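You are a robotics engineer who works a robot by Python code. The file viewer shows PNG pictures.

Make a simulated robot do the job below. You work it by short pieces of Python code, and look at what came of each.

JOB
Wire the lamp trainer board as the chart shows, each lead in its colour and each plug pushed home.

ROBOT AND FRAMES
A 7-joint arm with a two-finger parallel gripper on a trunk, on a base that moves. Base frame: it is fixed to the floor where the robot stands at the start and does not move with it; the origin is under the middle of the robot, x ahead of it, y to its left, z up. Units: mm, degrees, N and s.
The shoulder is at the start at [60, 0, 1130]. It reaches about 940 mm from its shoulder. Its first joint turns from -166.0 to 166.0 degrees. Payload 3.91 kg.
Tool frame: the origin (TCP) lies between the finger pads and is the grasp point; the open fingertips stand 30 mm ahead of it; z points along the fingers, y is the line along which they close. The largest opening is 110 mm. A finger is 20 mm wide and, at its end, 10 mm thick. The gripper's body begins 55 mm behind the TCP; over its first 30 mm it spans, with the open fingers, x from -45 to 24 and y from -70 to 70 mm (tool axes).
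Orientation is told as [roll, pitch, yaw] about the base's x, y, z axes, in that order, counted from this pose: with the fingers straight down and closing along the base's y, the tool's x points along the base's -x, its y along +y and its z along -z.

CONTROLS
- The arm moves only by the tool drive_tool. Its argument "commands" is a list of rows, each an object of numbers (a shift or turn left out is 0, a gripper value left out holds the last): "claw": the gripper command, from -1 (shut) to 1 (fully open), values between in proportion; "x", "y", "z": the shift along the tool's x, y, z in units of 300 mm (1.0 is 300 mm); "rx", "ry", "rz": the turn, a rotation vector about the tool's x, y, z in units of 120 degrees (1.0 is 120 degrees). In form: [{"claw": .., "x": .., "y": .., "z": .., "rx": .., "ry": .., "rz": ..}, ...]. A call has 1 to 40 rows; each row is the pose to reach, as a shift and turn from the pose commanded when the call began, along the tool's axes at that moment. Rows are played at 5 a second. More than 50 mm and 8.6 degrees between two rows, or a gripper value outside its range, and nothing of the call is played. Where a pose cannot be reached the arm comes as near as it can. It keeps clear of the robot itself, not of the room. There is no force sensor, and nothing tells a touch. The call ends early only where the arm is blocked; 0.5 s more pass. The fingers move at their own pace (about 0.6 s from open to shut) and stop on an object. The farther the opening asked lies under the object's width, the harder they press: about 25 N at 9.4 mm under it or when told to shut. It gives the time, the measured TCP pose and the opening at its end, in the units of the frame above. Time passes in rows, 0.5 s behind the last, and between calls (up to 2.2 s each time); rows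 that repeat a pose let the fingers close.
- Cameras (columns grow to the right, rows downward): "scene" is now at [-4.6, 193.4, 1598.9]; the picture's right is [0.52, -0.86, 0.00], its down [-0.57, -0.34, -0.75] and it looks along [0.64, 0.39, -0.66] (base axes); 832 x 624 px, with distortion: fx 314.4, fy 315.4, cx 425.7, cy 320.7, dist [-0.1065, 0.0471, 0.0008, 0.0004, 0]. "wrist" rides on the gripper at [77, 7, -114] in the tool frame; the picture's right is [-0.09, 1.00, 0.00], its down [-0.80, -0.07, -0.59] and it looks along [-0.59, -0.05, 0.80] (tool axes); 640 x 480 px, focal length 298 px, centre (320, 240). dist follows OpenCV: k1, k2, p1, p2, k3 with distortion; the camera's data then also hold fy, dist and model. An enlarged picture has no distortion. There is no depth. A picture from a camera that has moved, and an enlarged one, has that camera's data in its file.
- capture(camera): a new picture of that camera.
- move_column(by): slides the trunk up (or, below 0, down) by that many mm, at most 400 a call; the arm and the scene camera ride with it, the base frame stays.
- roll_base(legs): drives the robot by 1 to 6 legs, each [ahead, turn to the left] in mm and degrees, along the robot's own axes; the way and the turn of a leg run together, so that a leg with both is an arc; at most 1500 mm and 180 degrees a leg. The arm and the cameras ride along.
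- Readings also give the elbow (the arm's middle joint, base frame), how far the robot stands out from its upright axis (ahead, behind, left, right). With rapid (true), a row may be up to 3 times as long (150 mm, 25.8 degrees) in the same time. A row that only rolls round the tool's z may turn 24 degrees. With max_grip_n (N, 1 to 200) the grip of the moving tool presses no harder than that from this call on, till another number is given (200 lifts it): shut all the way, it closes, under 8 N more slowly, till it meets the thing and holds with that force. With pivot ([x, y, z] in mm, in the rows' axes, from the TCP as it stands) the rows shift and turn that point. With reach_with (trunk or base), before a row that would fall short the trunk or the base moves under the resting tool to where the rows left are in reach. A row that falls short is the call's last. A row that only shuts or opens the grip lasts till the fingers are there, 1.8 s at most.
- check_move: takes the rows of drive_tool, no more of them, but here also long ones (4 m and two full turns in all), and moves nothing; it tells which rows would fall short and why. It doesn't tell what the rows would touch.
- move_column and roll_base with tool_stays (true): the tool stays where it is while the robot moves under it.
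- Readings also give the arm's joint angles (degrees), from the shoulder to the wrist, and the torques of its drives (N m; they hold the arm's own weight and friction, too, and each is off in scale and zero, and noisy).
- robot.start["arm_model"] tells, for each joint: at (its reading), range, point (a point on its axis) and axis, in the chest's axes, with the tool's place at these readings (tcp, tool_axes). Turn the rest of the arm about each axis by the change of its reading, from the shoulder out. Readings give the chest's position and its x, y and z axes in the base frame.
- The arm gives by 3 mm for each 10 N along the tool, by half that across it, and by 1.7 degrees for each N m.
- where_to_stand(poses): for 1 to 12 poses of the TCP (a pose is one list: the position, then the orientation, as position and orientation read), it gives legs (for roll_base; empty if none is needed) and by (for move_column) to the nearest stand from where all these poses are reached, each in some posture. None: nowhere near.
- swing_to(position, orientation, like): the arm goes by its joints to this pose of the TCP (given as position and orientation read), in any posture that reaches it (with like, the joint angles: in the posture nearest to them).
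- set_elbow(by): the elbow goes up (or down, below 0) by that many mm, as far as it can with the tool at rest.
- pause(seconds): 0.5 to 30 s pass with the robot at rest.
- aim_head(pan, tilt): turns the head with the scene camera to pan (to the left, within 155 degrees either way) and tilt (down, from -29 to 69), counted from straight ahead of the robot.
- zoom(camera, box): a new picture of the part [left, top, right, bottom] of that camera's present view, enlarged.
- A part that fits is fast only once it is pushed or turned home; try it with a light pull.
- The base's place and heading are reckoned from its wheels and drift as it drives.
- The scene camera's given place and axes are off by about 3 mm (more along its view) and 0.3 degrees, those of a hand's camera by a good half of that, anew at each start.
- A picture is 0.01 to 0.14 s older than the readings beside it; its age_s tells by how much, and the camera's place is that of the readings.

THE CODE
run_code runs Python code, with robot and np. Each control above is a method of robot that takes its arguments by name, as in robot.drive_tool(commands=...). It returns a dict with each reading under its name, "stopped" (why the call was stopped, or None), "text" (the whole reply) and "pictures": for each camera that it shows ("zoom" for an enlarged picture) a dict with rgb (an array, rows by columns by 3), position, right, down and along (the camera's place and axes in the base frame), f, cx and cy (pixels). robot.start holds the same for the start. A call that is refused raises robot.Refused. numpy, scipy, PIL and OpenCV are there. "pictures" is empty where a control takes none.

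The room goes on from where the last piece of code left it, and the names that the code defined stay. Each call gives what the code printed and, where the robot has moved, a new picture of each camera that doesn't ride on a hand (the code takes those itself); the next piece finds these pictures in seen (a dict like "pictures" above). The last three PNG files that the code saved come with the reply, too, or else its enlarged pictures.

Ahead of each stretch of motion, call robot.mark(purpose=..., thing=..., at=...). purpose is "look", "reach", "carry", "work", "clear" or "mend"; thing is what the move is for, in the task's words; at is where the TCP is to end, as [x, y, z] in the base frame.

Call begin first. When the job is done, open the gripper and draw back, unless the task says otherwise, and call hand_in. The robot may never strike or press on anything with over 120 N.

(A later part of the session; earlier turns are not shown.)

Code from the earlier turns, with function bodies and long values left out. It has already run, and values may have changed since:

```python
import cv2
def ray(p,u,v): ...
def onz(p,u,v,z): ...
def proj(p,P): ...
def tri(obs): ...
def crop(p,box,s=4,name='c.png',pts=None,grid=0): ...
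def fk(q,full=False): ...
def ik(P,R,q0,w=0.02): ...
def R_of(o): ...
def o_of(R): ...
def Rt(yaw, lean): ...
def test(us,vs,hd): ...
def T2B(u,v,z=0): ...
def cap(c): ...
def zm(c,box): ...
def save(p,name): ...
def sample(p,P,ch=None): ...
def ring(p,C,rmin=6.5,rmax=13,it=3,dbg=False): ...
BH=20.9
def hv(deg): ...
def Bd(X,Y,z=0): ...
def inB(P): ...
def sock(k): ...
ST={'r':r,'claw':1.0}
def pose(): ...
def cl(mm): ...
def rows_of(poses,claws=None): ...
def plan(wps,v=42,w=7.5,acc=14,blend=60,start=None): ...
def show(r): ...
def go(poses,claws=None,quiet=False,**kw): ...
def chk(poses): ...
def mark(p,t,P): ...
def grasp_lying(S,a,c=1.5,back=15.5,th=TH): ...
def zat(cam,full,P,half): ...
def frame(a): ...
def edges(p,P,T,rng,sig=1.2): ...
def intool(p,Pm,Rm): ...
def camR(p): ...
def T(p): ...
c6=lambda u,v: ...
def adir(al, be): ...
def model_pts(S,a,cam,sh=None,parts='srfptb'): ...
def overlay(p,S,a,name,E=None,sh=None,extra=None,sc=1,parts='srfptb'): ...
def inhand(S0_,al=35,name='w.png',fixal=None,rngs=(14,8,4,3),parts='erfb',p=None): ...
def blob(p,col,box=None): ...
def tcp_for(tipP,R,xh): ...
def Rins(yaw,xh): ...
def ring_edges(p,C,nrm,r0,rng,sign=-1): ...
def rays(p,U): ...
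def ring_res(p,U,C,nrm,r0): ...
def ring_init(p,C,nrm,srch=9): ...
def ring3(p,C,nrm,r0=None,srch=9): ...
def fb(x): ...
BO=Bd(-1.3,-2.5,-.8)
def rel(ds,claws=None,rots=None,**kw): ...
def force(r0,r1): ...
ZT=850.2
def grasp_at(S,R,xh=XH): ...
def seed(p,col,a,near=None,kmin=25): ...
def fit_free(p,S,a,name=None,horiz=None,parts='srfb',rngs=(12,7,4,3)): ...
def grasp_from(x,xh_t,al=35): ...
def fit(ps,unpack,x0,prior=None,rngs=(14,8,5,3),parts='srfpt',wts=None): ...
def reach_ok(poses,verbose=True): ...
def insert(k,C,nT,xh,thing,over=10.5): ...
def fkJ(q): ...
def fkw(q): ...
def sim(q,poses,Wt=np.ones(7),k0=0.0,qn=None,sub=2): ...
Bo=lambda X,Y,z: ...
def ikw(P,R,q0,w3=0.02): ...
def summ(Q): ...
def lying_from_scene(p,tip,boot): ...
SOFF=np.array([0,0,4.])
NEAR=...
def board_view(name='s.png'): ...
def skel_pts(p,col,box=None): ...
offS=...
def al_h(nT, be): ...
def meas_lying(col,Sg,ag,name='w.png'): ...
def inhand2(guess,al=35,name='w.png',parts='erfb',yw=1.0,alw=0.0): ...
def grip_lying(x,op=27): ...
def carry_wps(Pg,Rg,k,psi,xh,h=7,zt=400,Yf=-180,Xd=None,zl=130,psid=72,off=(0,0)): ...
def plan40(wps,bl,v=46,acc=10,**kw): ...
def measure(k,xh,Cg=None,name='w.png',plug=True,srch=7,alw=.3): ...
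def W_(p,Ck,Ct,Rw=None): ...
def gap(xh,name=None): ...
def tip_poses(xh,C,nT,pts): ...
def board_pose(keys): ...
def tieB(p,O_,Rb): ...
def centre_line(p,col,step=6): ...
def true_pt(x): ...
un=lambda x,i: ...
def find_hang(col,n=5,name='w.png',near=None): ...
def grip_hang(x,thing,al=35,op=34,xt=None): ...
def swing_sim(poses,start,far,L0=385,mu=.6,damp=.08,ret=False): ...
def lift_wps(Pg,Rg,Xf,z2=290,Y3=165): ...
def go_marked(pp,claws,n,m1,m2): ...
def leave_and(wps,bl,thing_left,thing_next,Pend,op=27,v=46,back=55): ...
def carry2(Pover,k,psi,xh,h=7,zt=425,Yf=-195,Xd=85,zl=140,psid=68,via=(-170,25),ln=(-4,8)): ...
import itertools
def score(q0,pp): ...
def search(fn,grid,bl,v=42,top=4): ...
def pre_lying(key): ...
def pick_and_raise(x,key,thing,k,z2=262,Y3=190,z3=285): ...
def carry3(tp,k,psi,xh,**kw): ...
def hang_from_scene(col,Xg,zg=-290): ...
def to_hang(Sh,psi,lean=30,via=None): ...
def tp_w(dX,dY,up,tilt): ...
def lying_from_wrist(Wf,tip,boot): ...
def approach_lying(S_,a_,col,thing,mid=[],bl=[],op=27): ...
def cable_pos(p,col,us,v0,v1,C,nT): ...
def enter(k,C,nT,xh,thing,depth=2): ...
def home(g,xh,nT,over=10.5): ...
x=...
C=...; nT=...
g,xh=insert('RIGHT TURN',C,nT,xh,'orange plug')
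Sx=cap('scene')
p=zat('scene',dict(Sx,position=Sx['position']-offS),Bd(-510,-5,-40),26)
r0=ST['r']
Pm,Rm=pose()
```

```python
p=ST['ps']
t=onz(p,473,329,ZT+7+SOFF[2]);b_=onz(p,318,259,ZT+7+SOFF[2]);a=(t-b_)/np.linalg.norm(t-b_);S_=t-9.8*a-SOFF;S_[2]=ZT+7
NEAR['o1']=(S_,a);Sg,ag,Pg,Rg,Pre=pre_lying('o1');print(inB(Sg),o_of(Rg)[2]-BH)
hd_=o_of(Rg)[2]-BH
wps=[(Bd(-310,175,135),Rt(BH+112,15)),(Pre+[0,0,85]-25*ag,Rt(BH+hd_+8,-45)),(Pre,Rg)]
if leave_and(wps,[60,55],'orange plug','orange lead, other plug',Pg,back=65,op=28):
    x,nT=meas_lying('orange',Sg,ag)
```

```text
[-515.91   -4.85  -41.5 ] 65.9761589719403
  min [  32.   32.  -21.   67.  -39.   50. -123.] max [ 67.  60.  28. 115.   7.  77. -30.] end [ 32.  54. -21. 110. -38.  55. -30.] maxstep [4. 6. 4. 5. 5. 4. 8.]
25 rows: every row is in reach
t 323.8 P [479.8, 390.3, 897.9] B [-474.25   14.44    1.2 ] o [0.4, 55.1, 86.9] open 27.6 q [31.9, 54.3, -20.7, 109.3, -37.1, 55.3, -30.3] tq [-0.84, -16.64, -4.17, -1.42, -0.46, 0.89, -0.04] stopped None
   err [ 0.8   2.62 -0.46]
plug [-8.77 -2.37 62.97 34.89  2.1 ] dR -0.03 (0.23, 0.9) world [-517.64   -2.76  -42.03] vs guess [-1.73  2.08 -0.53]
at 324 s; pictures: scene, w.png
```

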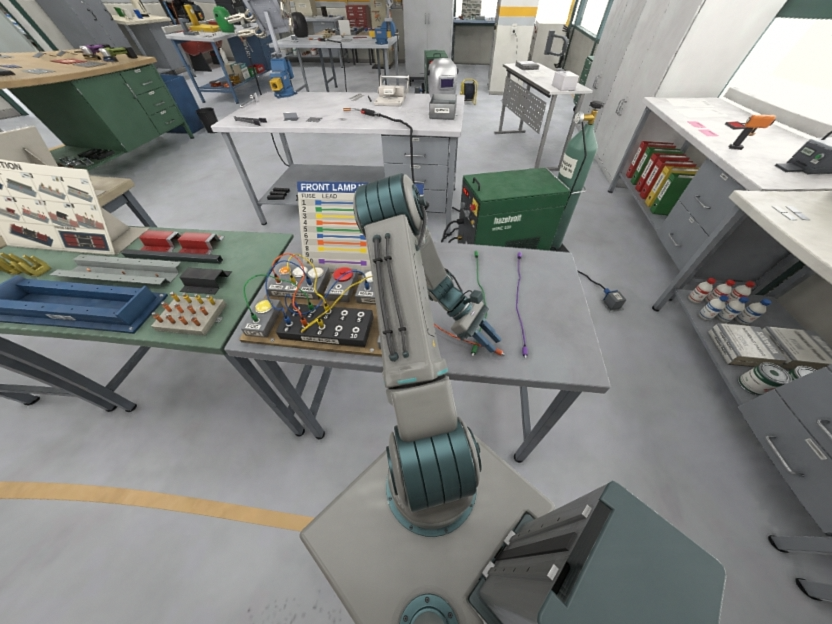

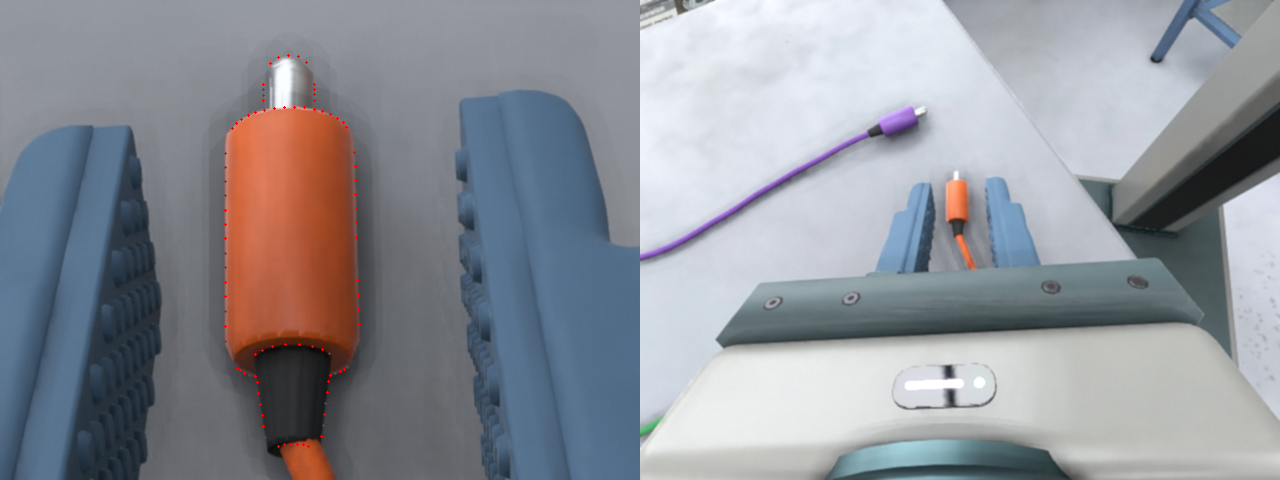

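```python
xh=grip_lying(x,op=28);Pm,Rm=pose()
def fn(ps,z1,l1,h1):
    Ri=Rins(BH+ps,xh);Pa=tcp_for(sock('4')+[0,0,11],Ri,xh)
    return [(Pm+[0,0,55]+(Bd(15,8,0)-BO),Rm),(Bd(-300,0,z1),Rt(BH+h1,l1)),(Pa+[0,0,85]+(Bd(-30,-25,0)-BO),Ri),(Pa+[0,0,25],Ri),(Pa,Ri)]
for ps in (0,15,30,45): res=search(fn,[[ps],[170],[-25,-10],[20,40]],[45,110,50,20],top=1)
```

```text
t 325.5 P [481.6, 380.4, 876.5] B [-484.14   12.59  -20.2 ] o [0.2, 55.2, 84.9] open 12.5 q [33.6, 57.7, -20.7, 107.4, -36.2, 54.2, -29.5] tq [0.11, -16.78, -4.04, -1.59, -0.37, 0.82, -0.06] stopped None
   err [-1.28 -0.34  0.74]
in hand [ 3.23 -0.03 41.82 35.    0.24] (0.25, 0.84) finger clearance 4.3 axis at fingertip x=-1.8
75 (0, 170, -25, 40) 24  min [-28.  16. -44. 108. -36.   2. -33.] max [ 33.  57. -12. 126.  -3.  67.  76.] end [-25.  42. -40. 120. -25.   2.  76.] maxstep [13.  6. 11.  3.  7.  6. 15.]
71 (15, 170, -25, 40) 23  min [-20.  15. -38. 108. -36.  -8. -33.] max [ 33.  57. -10. 129.  -1.  67.  45.] end [-16.  38. -33. 124. -12.  -8.  45.] maxstep [15.  6. 13.  3.  6.  8. 12.]
48 (30, 170, -10, 40) 23  min [ 12.  13. -21. 108. -36. -13. -33.] max [ 34.  57.  -3. 131.  10.  60.  -3.] end [ 13.  32.  -4. 126.  10. -13.  -3.] maxstep [6. 5. 3. 2. 4. 9. 5.]
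62 (45, 170, -10, 40) 22  min [ 32.  14. -21. 108. -36. -14. -54.] max [ 50.  57.  32. 130.  36.  60. -29.] end [ 49.  37.  32. 125.  32. -14. -54.] maxstep [ 9.  6. 13.  2. 10. 10.  9.]
at 326 s; pictures: scene, w.png
```

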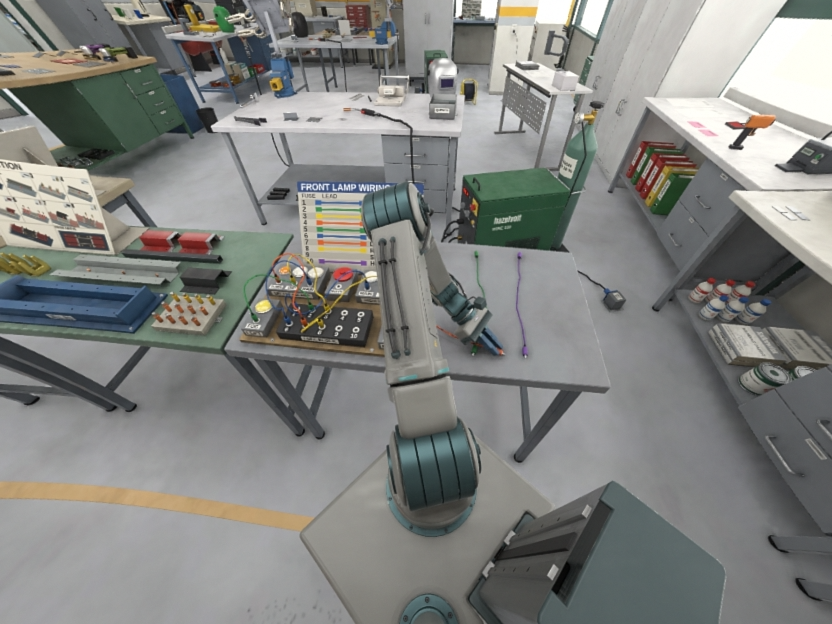

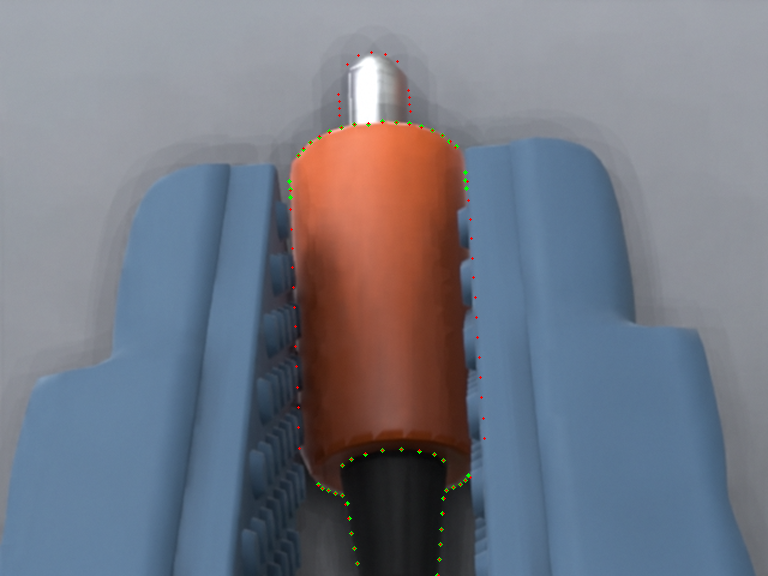

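```python
res=search(fn,[[31],[175],[-10],[40]],[45,110,50,20],top=1);pp=res[0][2]
if reach_ok(pp):
    mark('carry','orange plug to fuse 4',pp[-1][0]);go(pp)
    C,nT,xh=measure('4',xh,alw=.2);board_view()
```

```text
49 (31, 175, -10, 40) 22  min [ 15.  13. -21. 108. -36. -13. -33.] max [ 34.  57.  -1. 131.  12.  60.  -7.] end [ 16.  32.  -1. 126.  11. -13.  -7.] maxstep [ 5.  6.  2.  2.  4. 10.  4.]
22 rows: every row is in reach
t 330.4 P [356.6, 783.9, 954.5] B [-62.6   39.76  57.8 ] o [-0.1, -35.1, 51.7] open 12.7 q [15.5, 32.1, -1.7, 125.9, 9.1, -13.1, -4.4] tq [-0.5, -13.68, -0.4, -3.18, 0.05, -0.6, -0.06] stopped None
   err [ 0.67 -1.62  0.92]
in hand [ 3.02  0.1  42.   36.34  0.83] (0.48, 0.84) finger clearance 4.1 axis at fingertip x=-2.5
ring [13.15 -0.86 58.35] (90, 0.04) board [-1.75  1.72  2.5 ] | tip height 9.43  off fwd 1.34 side -1.13 | tilt -1.2 0.7
at 330 s; pictures: scene, w.png, s.png
```

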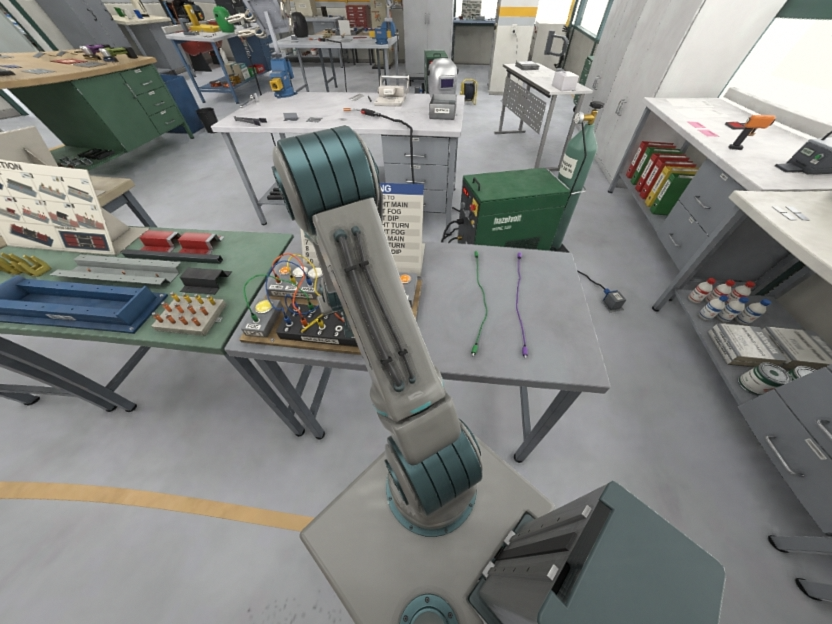

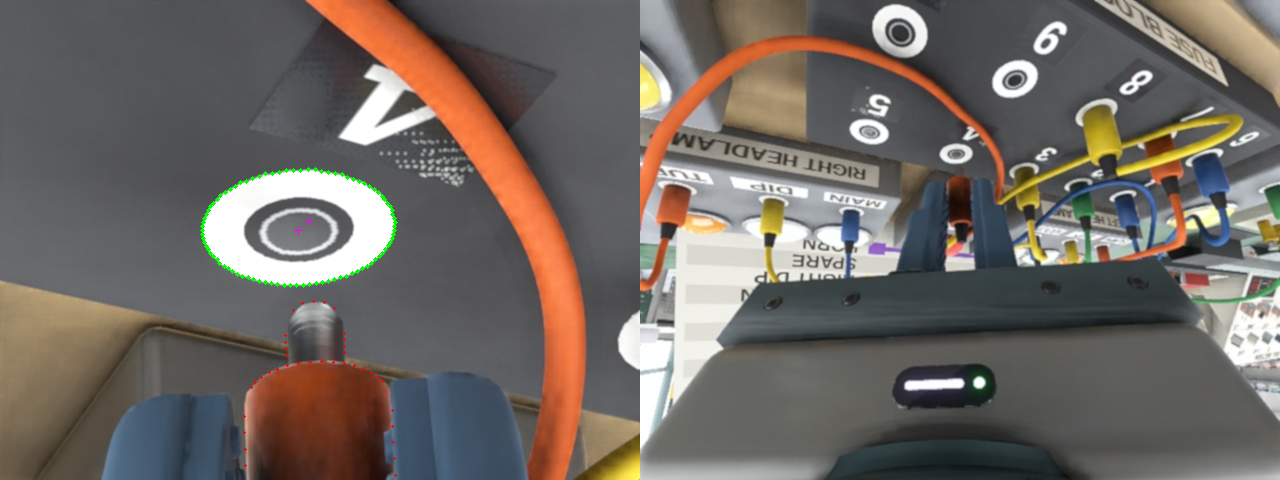

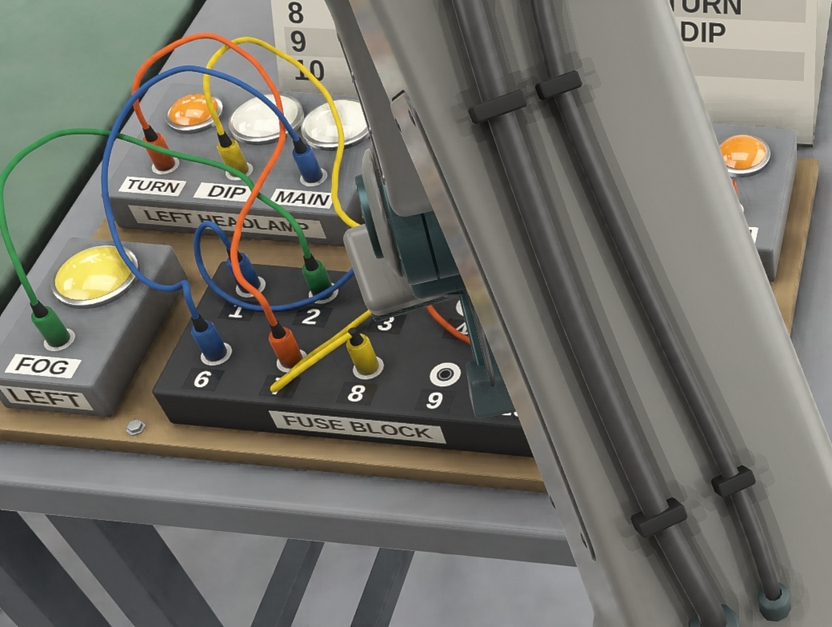

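```python
g,xh=insert('fuse 4',C,nT,xh,'orange plug')
Sx=cap('scene');s=zm('scene',[420,235,620,385]);save(s['rgb'],'s.png');ST['ps']=s
```

```text
t 332.4 P [358.9, 785.2, 935.0] B [-62.2   42.37  38.3 ] o [0.1, -35.3, 51.7] open 12.7 q [16.4, 35.0, -0.9, 125.6, 8.4, -15.9, -4.0] tq [-0.65, -14.43, -0.81, -2.55, 0.06, -0.52, -0.12] stopped None
   err [0.63 0.95 0.  ]
force [ 1.25  2.22 -2.51]
in hand [ 3.1   0.04 42.05 38.12  0.6 ] (0.44, 0.81) finger clearance 3.9 axis at fingertip x=-2.9
gap 0.32 [0.32] tilt -2.8
at 332 s; pictures: scene, w.png, s.png
```

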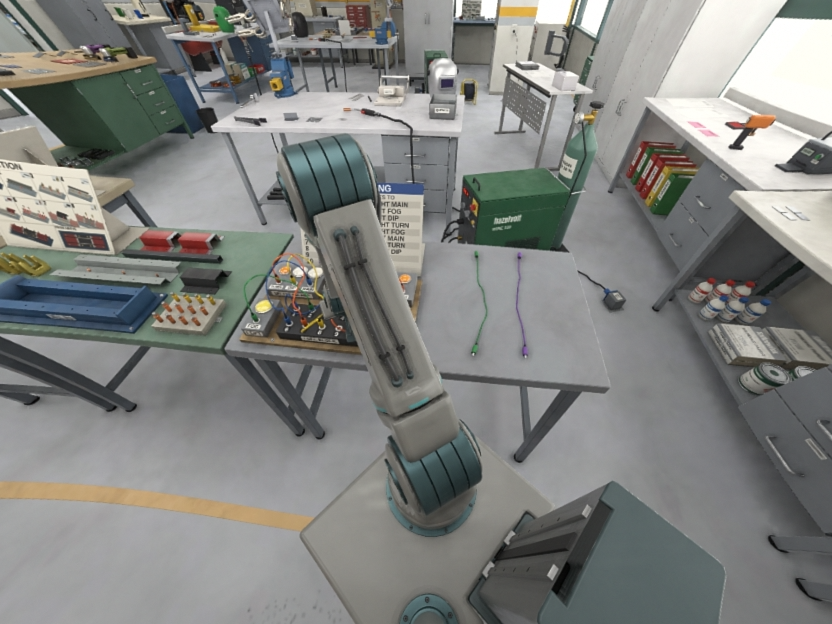

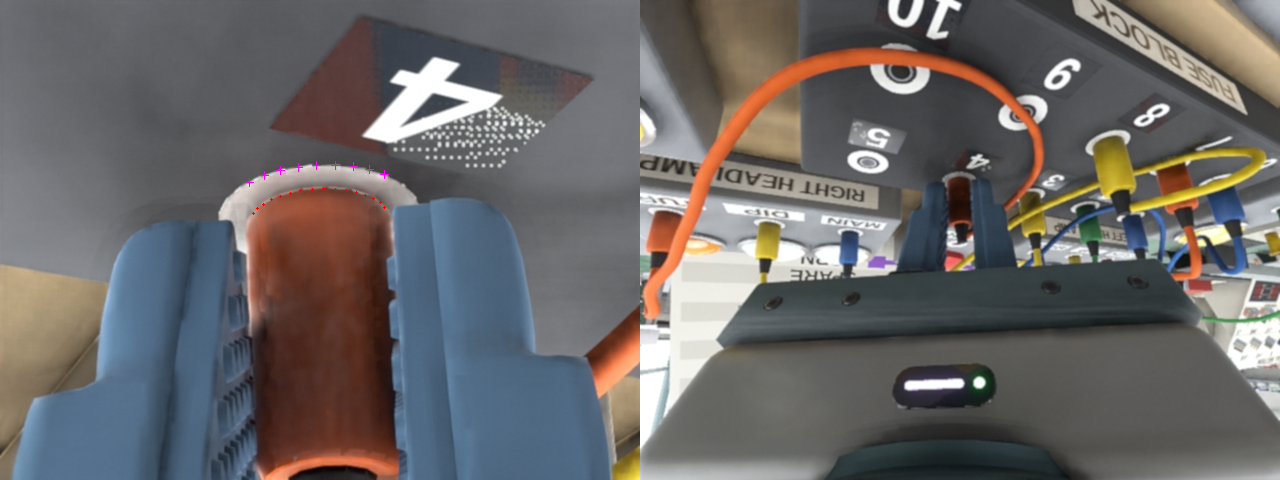

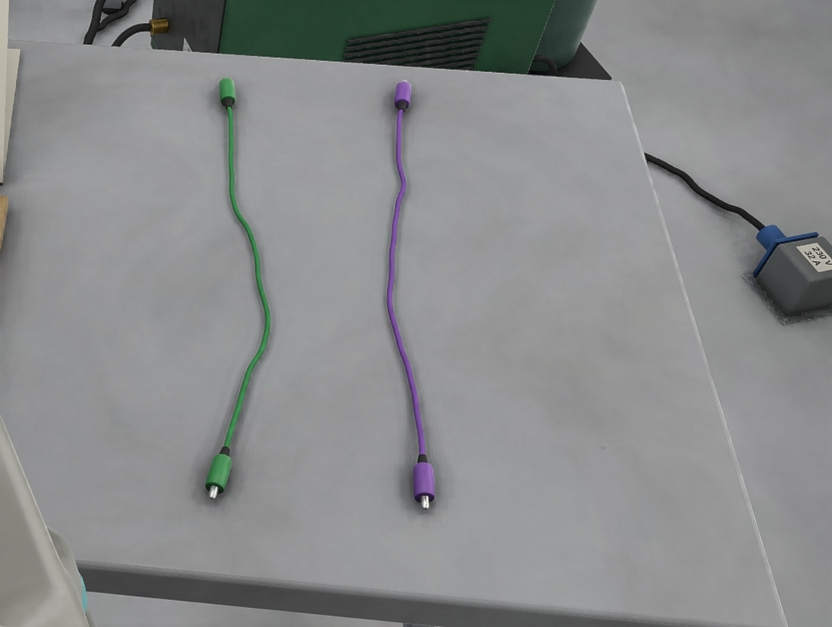

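```python
Sg,ag,Pg,Rg,Pre=pre_lying('g1f');Sg=Sg+6*ag;Pg=Pg+6*ag;Pre=Pre+6*ag
Pm,Rm=pose();Pb=Pm-65*Rm[:,2]+[0,0,10];p0=[(Pm,Rm)]+plan([(Pb,Rm)],v=30,acc=16)
qb=sim(ST['r']['joint angles'],p0)[-1];b=inB(Pb);print(b)
res=[]
for h1,l1,X2,h2,l2 in itertools.product([50,70,90],[10,-10],[-410,-460],[130,145,160],[-25,-40]):
    wps=[(Bd(b[0]-15,b[1]+5,200),Rt(BH+35,22)),(Bd(-270,100,215),Rt(BH+h1,l1)),(Bd(X2,285,140),Rt(BH+h2,l2)),(Pre+[0,0,40]-25*ag,Rg),(Pre,Rg)]
    pp=plan40(wps,[55,110,80,30],v=46,acc=12,start=(Pb,Rm));s_,Q=score(qb,pp);res.append((s_,(h1,l1,X2,h2,l2),wps,Q))
res.sort(key=lambda r_:r_[0])
for s_,prm,wps,Q in res[:3]: print(round(s_),prm,len(Q),end='');summ(Q)
print(np.round([inB(x_) for x_ in fkw(res[0][3][-1])[2]]))
if res[0][0]<110 and leave_and(res[0][2],[55,110,80,30],'orange plug','green lead, far plug',Pg,back=65,op=28):
    x,nT=meas_lying('green',Sg,ag)
    board_view()
```

```text
[-81.53  10.16 101.35]
75 (50, 10, -410, 160, -40) 31  min [  13.   12.  -16.   71.  -51.  -24. -128.] max [ 54.  67.  -3. 132.  12.  49.  -5.] end [  54.   67.  -14.   71.  -51.  -23. -127.] maxstep [ 6.  6.  3.  5.  4. 12. 11.]
76 (50, 10, -460, 160, -40) 31  min [  13.   12.   -9.   71.  -50.  -20. -135.] max [ 58.  67.  -3. 132.  12.  49.  -5.] end [  58.   67.   -7.   71.  -50.  -19. -134.] maxstep [ 6.  5.  2.  5.  3. 12. 11.]
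76 (50, 10, -460, 145, -40) 31  min [  13.   12.  -24.   71.  -52.  -27. -121.] max [ 50.  69.  -3. 132.  12.  50.  -5.] end [  50.   69.  -22.   71.  -52.  -26. -120.] maxstep [ 6.  4.  4.  5.  4. 12. 11.]
[[-355. -387.   73.]
 [-355. -387.  233.]
 [-357. -282.  277.]
 [-373.  -22.  346.]
 [-399.   79.  290.]
 [-458.  233.  119.]
 [-453.  290.   79.]]
  min [  13.   12.  -16.   71.  -51.  -24. -128.] max [ 54.  67.  -1. 132.  12.  49.  -4.] end [  54.   67.  -14.   71.  -51.  -23. -127.] maxstep [ 6.  6.  3.  5.  4. 12. 11.]
37 rows: every row is in reach
t 340.9 P [829.6, 561.8, 899.4] B [-438.82  402.4     2.7 ] o [-0.3, 55.1, -154.2] open 27.5 q [54.2, 67.3, -13.6, 70.7, -51.0, -22.1, -127.3] tq [0.19, -21.66, -1.91, -4.67, 0.19, -0.57, -0.04] stopped None
   err [0.28 4.49 1.04]
plug [-11.43   3.27  60.13  34.96   1.2 ] dR -0.10 (0.27, 0.9) world [-438.11  445.3   -41.09] vs guess [0.84 1.69 0.41]
at 341 s; pictures: scene, w.png, s.png
```

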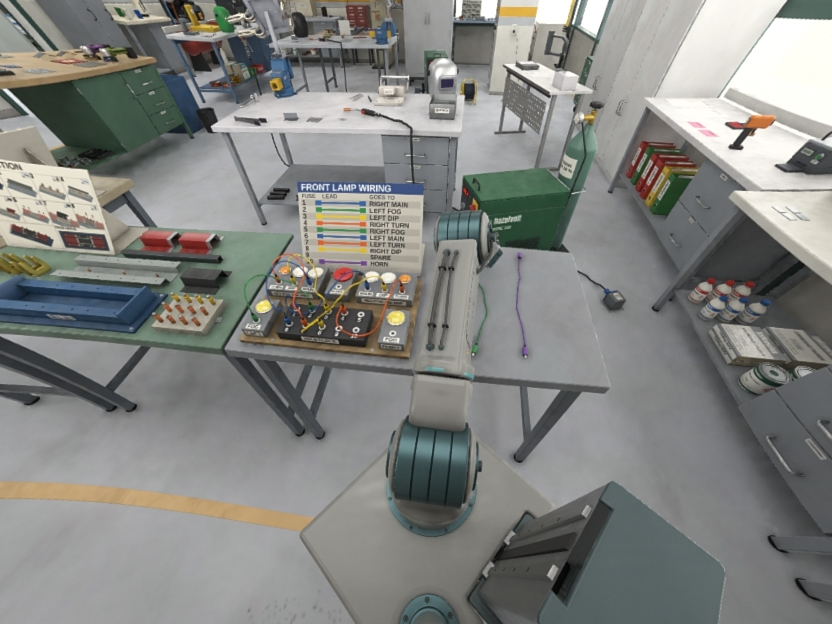

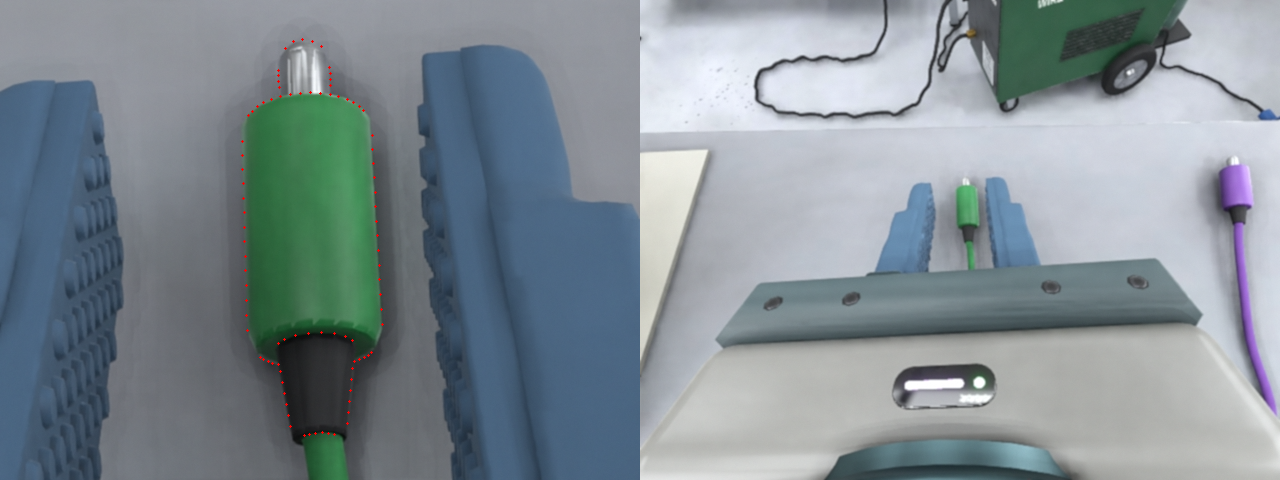

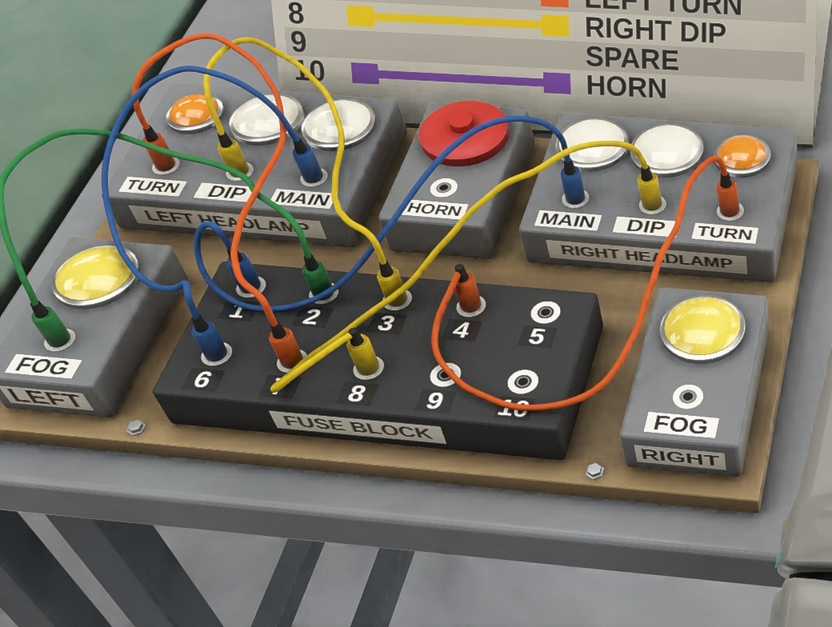

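```python
xh=grip_lying(x,op=28);Pm,Rm=pose()
if ST['q'][1]>.6 and 11.5<ST['r']['opening']<13.5:
    def fn(ps,h1,l1):
        Ri=Rins(BH+ps,xh);Pa=tcp_for(sock('5')+[0,0,11],Ri,xh)
        return [(Pm+[0,0,50]+(Bd(0,-10,0)-BO),Rm),(Bd(-400,300,195),Rt(BH+h1,l1)),(Bd(-215,100,205),Rt(BH+ps+5,20)),(Pa+[0,0,65],Ri),(Pa,Ri)]
    res=search(fn,[[112],[145,160],[-35,-20]],[40,80,70,40],top=2)
    pp=res[0][2]
    if reach_ok(pp):
        mark('carry','green plug to fuse 5',pp[-1][0]);go(pp)
        C,nT,xh=measure('5',xh,alw=.2)
        Sx=cap('scene');s=zm('scene',[330,240,510,375]);save(s['rgb'],'s.png')
```

```text
t 342.4 P [836.2, 559.5, 876.4] B [-443.32  407.75  -20.3 ] o [-0.2, 55.1, -155.1] open 12.6 q [53.9, 71.0, -14.4, 67.3, -48.7, -21.9, -127.7] tq [-2.0, -20.48, -1.78, -4.03, 0.21, -0.67, -0.08] stopped None
   err [ 0.59 -2.55 -0.31]
in hand [ 4.55 -0.03 42.18 34.6   0.33] (0.27, 0.97) finger clearance 5.4 axis at fingertip x=-0.7
56 (112, 145, -35) 26  min [  52.   30.  -14.   68.  -52.  -22. -128.] max [  62.   70.   31.  104.   21.   63. -108.] end [  61.   46.   30.  104.   20.   41. -113.] maxstep [ 1.  5.  5.  4.  5. 10.  3.]
75 (112, 160, -35) 25  min [  54.   34.  -14.   68.  -65.  -22. -128.] max [ 73.  70.  46. 104.   5.  63. -98.] end [  69.   51.   43.  104.    4.   39. -100.] maxstep [ 9.  7. 17.  4.  8. 16.  6.]
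26 rows: every row is in reach
t 348.1 P [400.2, 741.8, 953.8] B [-117.48   65.47   57.1 ] o [-0.5, -34.5, 133.3] open 12.6 q [60.2, 45.9, 30.1, 103.5, 20.5, 40.7, -113.5] tq [-0.9, -15.87, 4.03, -3.51, 0.34, 0.37, -0.03] stopped None
   err [-0.46  1.27 -0.97]
in hand [ 4.75 -0.04 42.03 35.12  0.27] (0.48, 0.97) finger clearance 5.3 axis at fingertip x=-0.5
ring [15.2   2.69 56.56] (90, 0.042) board [-0.27 -2.1   1.86] | tip height 8.14  off fwd -0.28 side 2.64 | tilt -0.6 -0.1
at 348 s; pictures: scene, w.png, s.png
```

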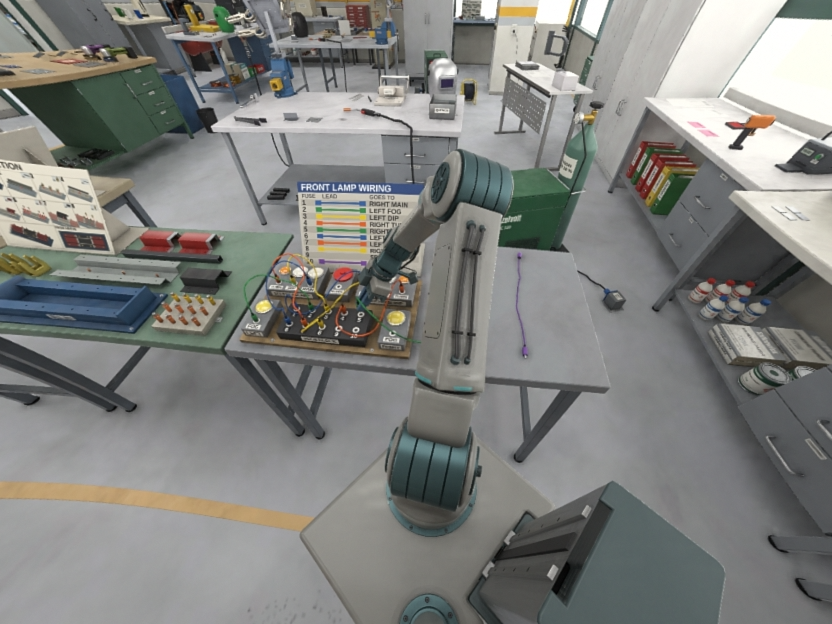

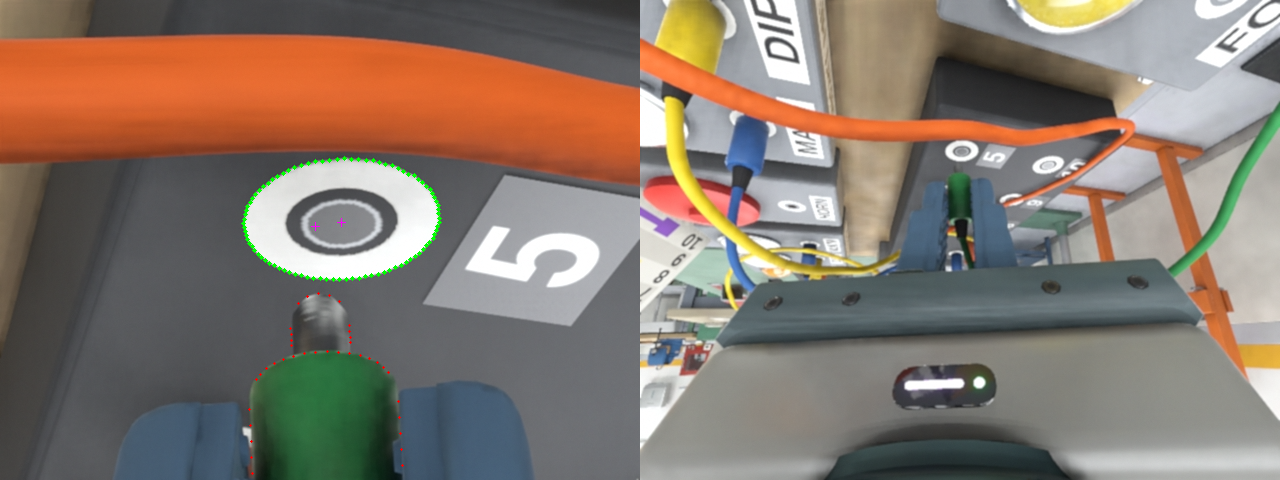

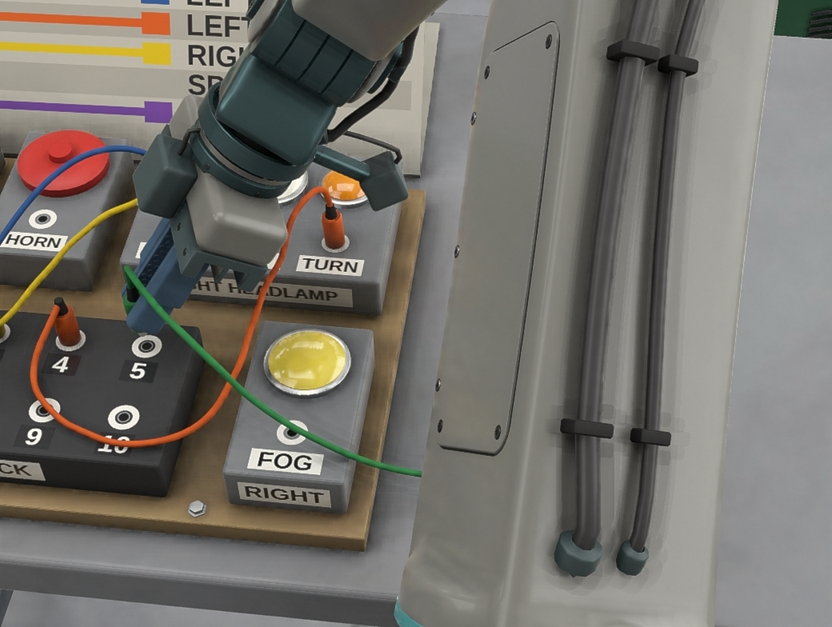

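```python
g,xh=insert('fuse 5',C,nT,xh,'green plug')
Sx=cap('scene');s=zm('scene',[330,240,510,375]);save(s['rgb'],'s.png');sc=dict(s,position=s['position']-offS)
for u_,v_,z_ in [(420,473,3),(420,473,15)]: print(inB(onz(sc,u_,v_,ZT+z_)))
```

```text
t 350.6 P [399.4, 740.1, 935.2] B [-118.78   64.12   38.5 ] o [-0.7, -34.7, 133.2] open 12.7 q [60.8, 48.0, 30.3, 104.0, 20.3, 38.6, -114.7] tq [0.21, -16.83, 3.13, -2.02, -0.1, 0.72, -0.03] stopped None
   err [ 0.92  0.29 -0.38]
force [ 1.2   5.14 -3.1 ]
in hand [ 4.61 -0.02 42.25 35.53  0.35] (0.48, 0.88) finger clearance 5.3 axis at fingertip x=-0.9
gap 0.22 [0.22] tilt -0.7
[-281.24   10.3   -43.5 ]
[-282.48    1.68  -31.5 ]
at 351 s; pictures: scene, w.png, s.png
```

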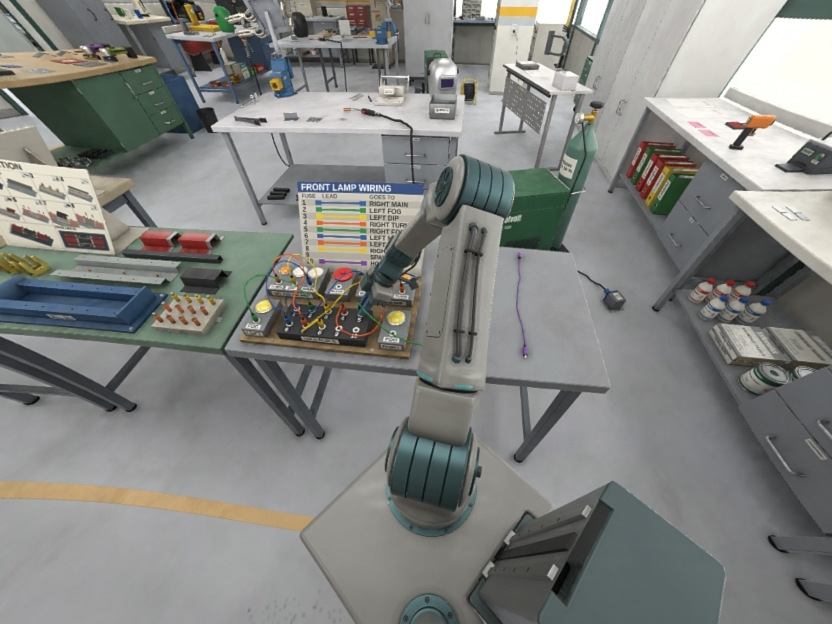

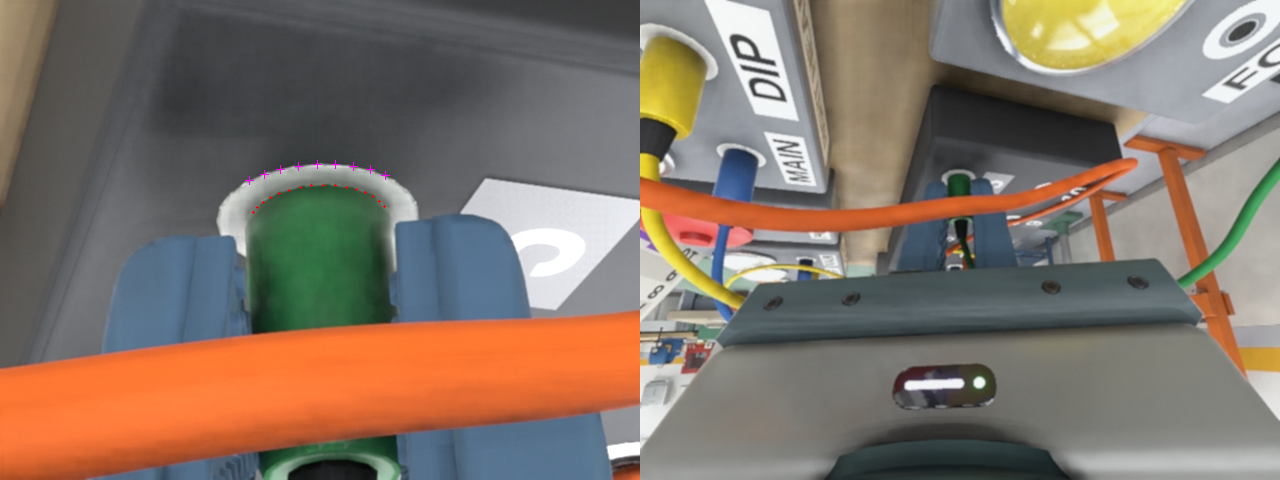

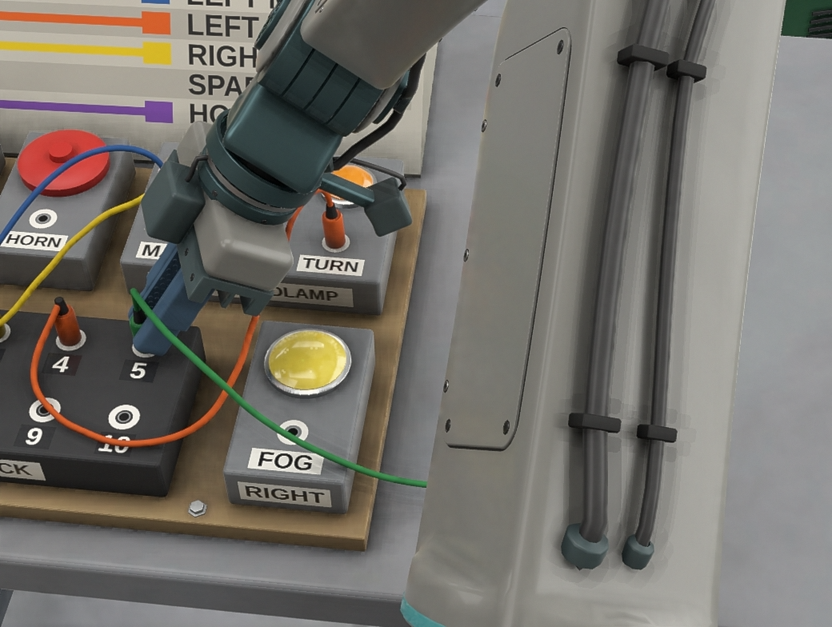

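```python
wps=[(Bd(-200,70,160),Rt(BH+100,15)),(Bd(-300,35,140),Rt(BH+85,-20)),(Bd(-370,15,75),Rt(BH+75,-45))]
if leave_and(wps,[50,50],'green plug','green lead, other plug',Bd(-400,5,-20),back=62,op=27):
    Wf=cap('wrist');S=cap('scene');s=zm('scene',[370,240,550,375]);save(np.hstack([Wf['rgb'],cv2.resize(s['rgb'],(640,480))]),'s.png');ST['W']=Wf
```

```text
min [  28.   22.  -11.  103.  -37.   38. -115.] max [ 65.  48.  31. 116.  20.  59. -32.] end [ 28.  38. -11. 115. -37.  59. -32.] maxstep [4. 4. 4. 2. 7. 3. 8.]
22 rows: every row is in reach
t 356.1 P [442.5, 488.2, 970.2] B [-369.48   14.52   73.5 ] o [0.6, 44.7, 96.3] open 27.8 q [26.9, 38.1, -12.2, 115.0, -36.1, 58.4, -32.9] tq [0.57, -15.2, -1.91, -2.37, -0.42, 0.73, -0.12] stopped None
   err [-0.63  0.31 -1.5 ]
at 356 s; pictures: scene, s.png
```

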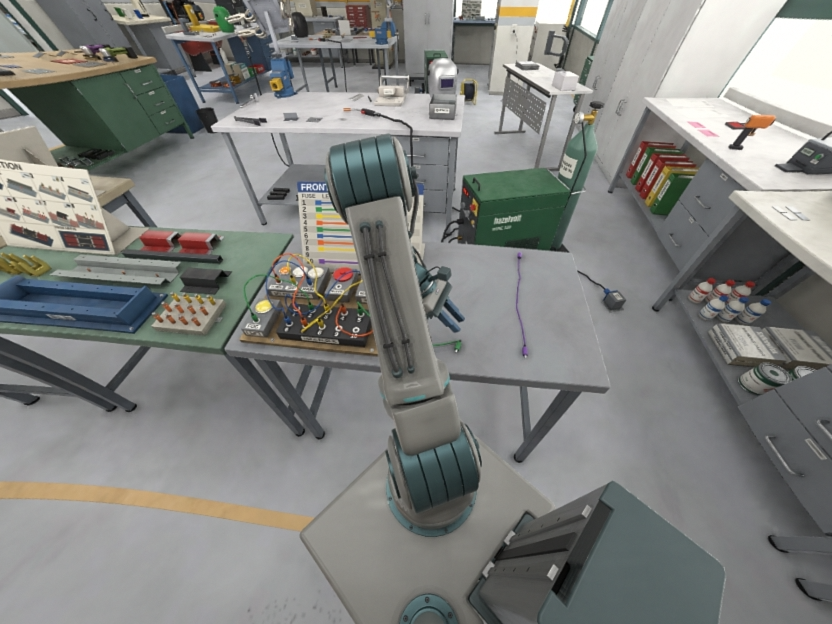

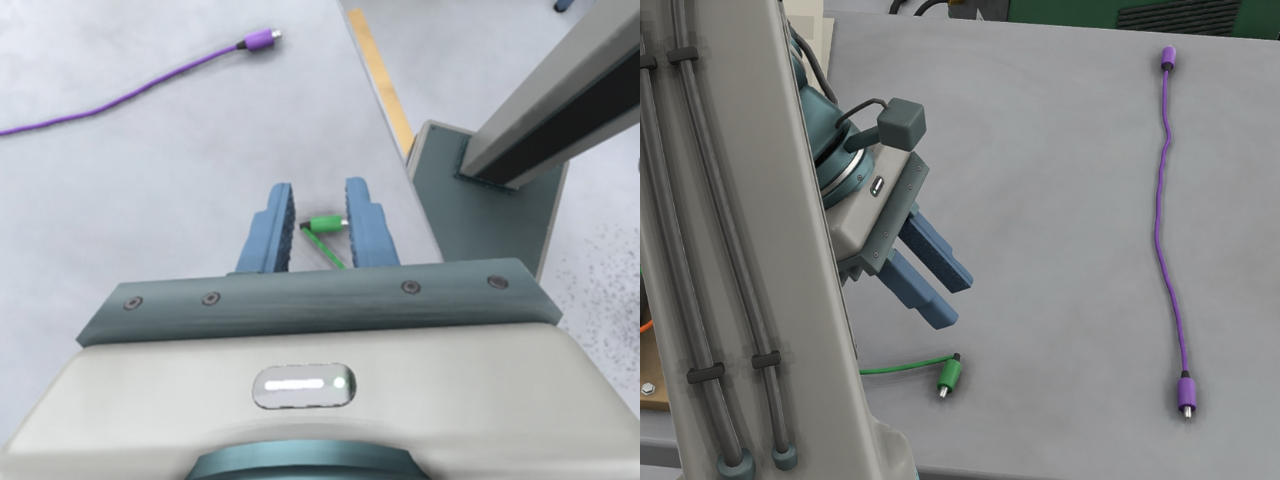

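```python
p=zm('wrist',[272,192,379,272]);ST['pw']=p
Sx=cap('scene');ps_=zat('scene',dict(Sx,position=Sx['position']-offS),Bd(-375,5,-40),18);ST['ps']=ps_
save(np.hstack([p['rgb'],cv2.resize(ps_['rgb'],(640,480))]),'s.png')
```

```text
at 356 s; pictures: s.png
```

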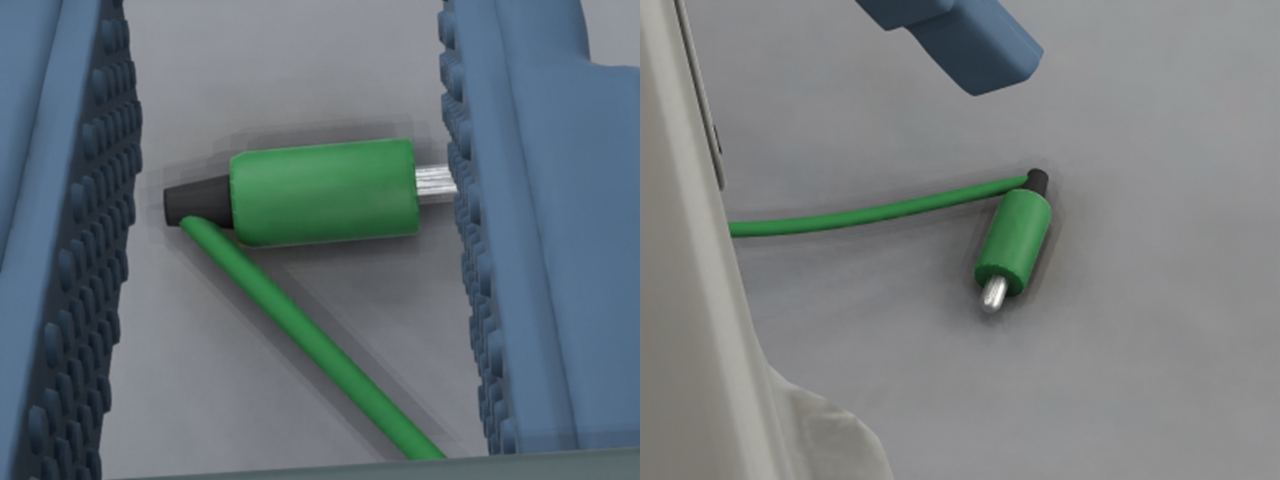

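```python
p=ST['pw'];s1=onz(p,416,187,ZT+6);b1_=onz(p,166,206,ZT+6);a_=(s1-b1_)/np.linalg.norm(s1-b1_);S_=(s1+b1_)/2+17.9*a_
print(inB(S_),np.degrees(np.arctan2(-a_[1],-a_[0]))-BH,np.linalg.norm(s1-b1_))
x,nT=approach_lying(S_,a_,'green','green lead, other plug',op=20.5)
```

```text
[-389.09   -3.75  -40.5 ] -14.799167011979964 35.867866553829536
  min [ 27.  38. -17.  80. -36.  59. -33.] max [ 51.  63. -12. 114.  16.  97.  -6.] end [ 51.  63. -16.  81.  16.  94.  -6.] maxstep [2. 2. 0. 3. 4. 4. 3.]
18 rows: every row is in reach
t 360.1 P [476.5, 466.7, 900.1] B [-401.7    38.61    3.4 ] o [-0.3, 55.0, 5.9] open 20.9 q [50.7, 63.3, -16.6, 81.1, 15.7, 93.6, -6.1] tq [-0.41, -19.86, -2.66, -2.88, -0.12, 1.01, -0.07] stopped None
   err [ 1.07 -1.26 -0.26]
plug [-10.9    1.2   64.94  35.06  -0.58] dR -0.04 (0.26, 0.86) world [-388.72   -6.52  -42.78] vs guess [ 0.37 -2.77 -1.28]
at 360 s; pictures: scene, w.png
```

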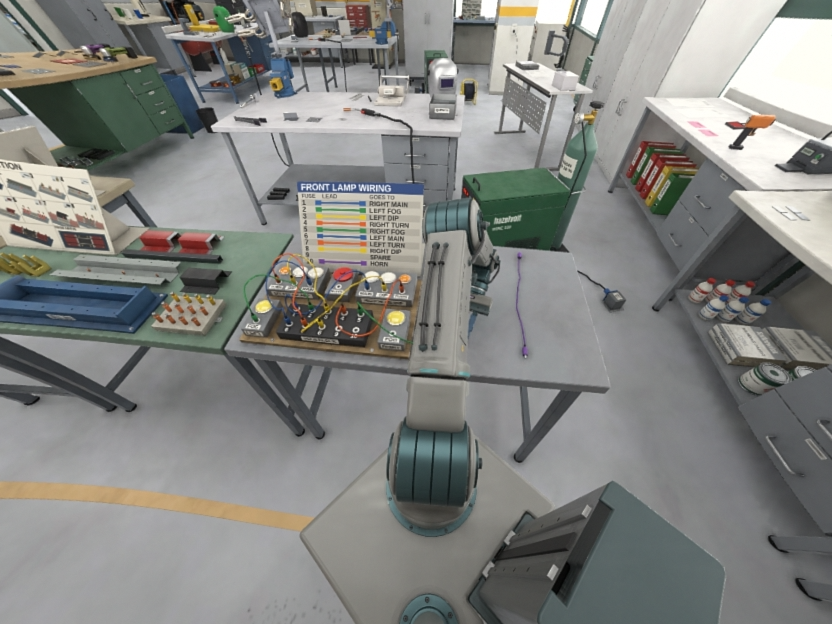

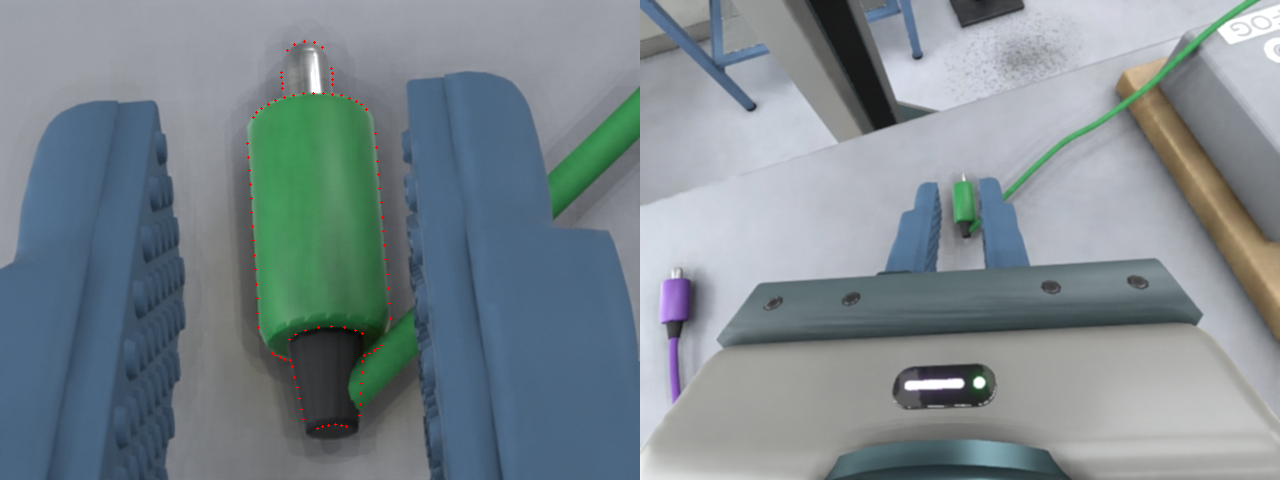

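```python
x1=x.copy();x1[:3]+=0.8*nT+1.0*adir(*x[3:5])+np.array([0,-.6,0])
xh=grip_lying(x1,op=20.5);Pm,Rm=pose()
def fn(ps,z1,l1,h1):
    Ri=Rins(BH+ps,xh);Pa=tcp_for(sock('RF')+[0,0,11],Ri,xh)
    return [(Pm+[0,0,50],Rm),(Bd(-385,0,z1),Rt(BH+h1,l1)),(Pa+[0,0,70]+(Bd(-30,-12,0)-BO),Ri),(Pa+[0,0,25],Ri),(Pa,Ri)]
for ps in (0,20,40,60,80): res=search(fn,[[ps],[150],[-25,-10],[ps*.3,ps*.6]],[40,70,50,20],top=1)
```

```text
t 361.6 P [464.6, 468.4, 877.9] B [-395.86   28.1   -18.8 ] o [0.1, 55.2, 6.6] open 12.7 q [50.4, 65.0, -16.0, 82.4, 16.0, 90.7, -6.6] tq [-0.01, -17.99, -2.77, -2.13, -0.26, 0.06, -0.01] stopped None
   err [-1.17  1.96  2.03]
in hand [ 5.81 -0.21 36.62 51.94 -0.2 ] (0.5, 0.74) finger clearance 0.1 axis at fingertip x=2.0
1072 (0, 150, -10, 0.0) 24  min [-34.   8. -63.  83.  -9. -43. -11.] max [ 50.  64. -16. 147.  16.  92.  41.] end [-26.  45. -44. 147.  14. -43.  41.] maxstep [24.  7. 21.  5. 11. 10. 15.]
1762 (20, 150, -25, 12.0) 25  min [ 38.   7. -18.  83.   3. -63. -66.] max [ 85.  64.  46. 147.  57.  92.  -7.] end [ 67.  41.  37. 147.  12. -63. -26.] maxstep [22. 10. 25.  5. 51. 12. 51.]
1148 (40, 150, -10, 24.0) 26  min [  34.    9.  -17.   83.    2.   17. -172.] max [ 69.  64.  16. 147. 146.  92.  -7.] end [  34.   35.  -13.  147.  146.   61. -172.] maxstep [ 9.  7.  9.  4. 32.  9. 33.]
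260 (60, 150, -10, 18.0) 27  min [  41.   11.  -17.   83.    4.   27. -172.] max [ 73.  64.  14. 146. 117.  92.  -7.] end [  57.   35.    2.  144.  117.   50. -172.] maxstep [ 5.  5.  5.  4. 14.  5. 19.]
103 (80, 150, -25, 48.0) 30  min [  39.   15.  -17.   83.  -12.   38. -165.] max [ 81.  64.  23. 135.  80.  93.  -7.] end [  79.   40.   23.  133.   80.   38. -165.] maxstep [ 5.  5.  4.  3.  9.  4. 12.]
at 362 s; pictures: scene, w.png
```

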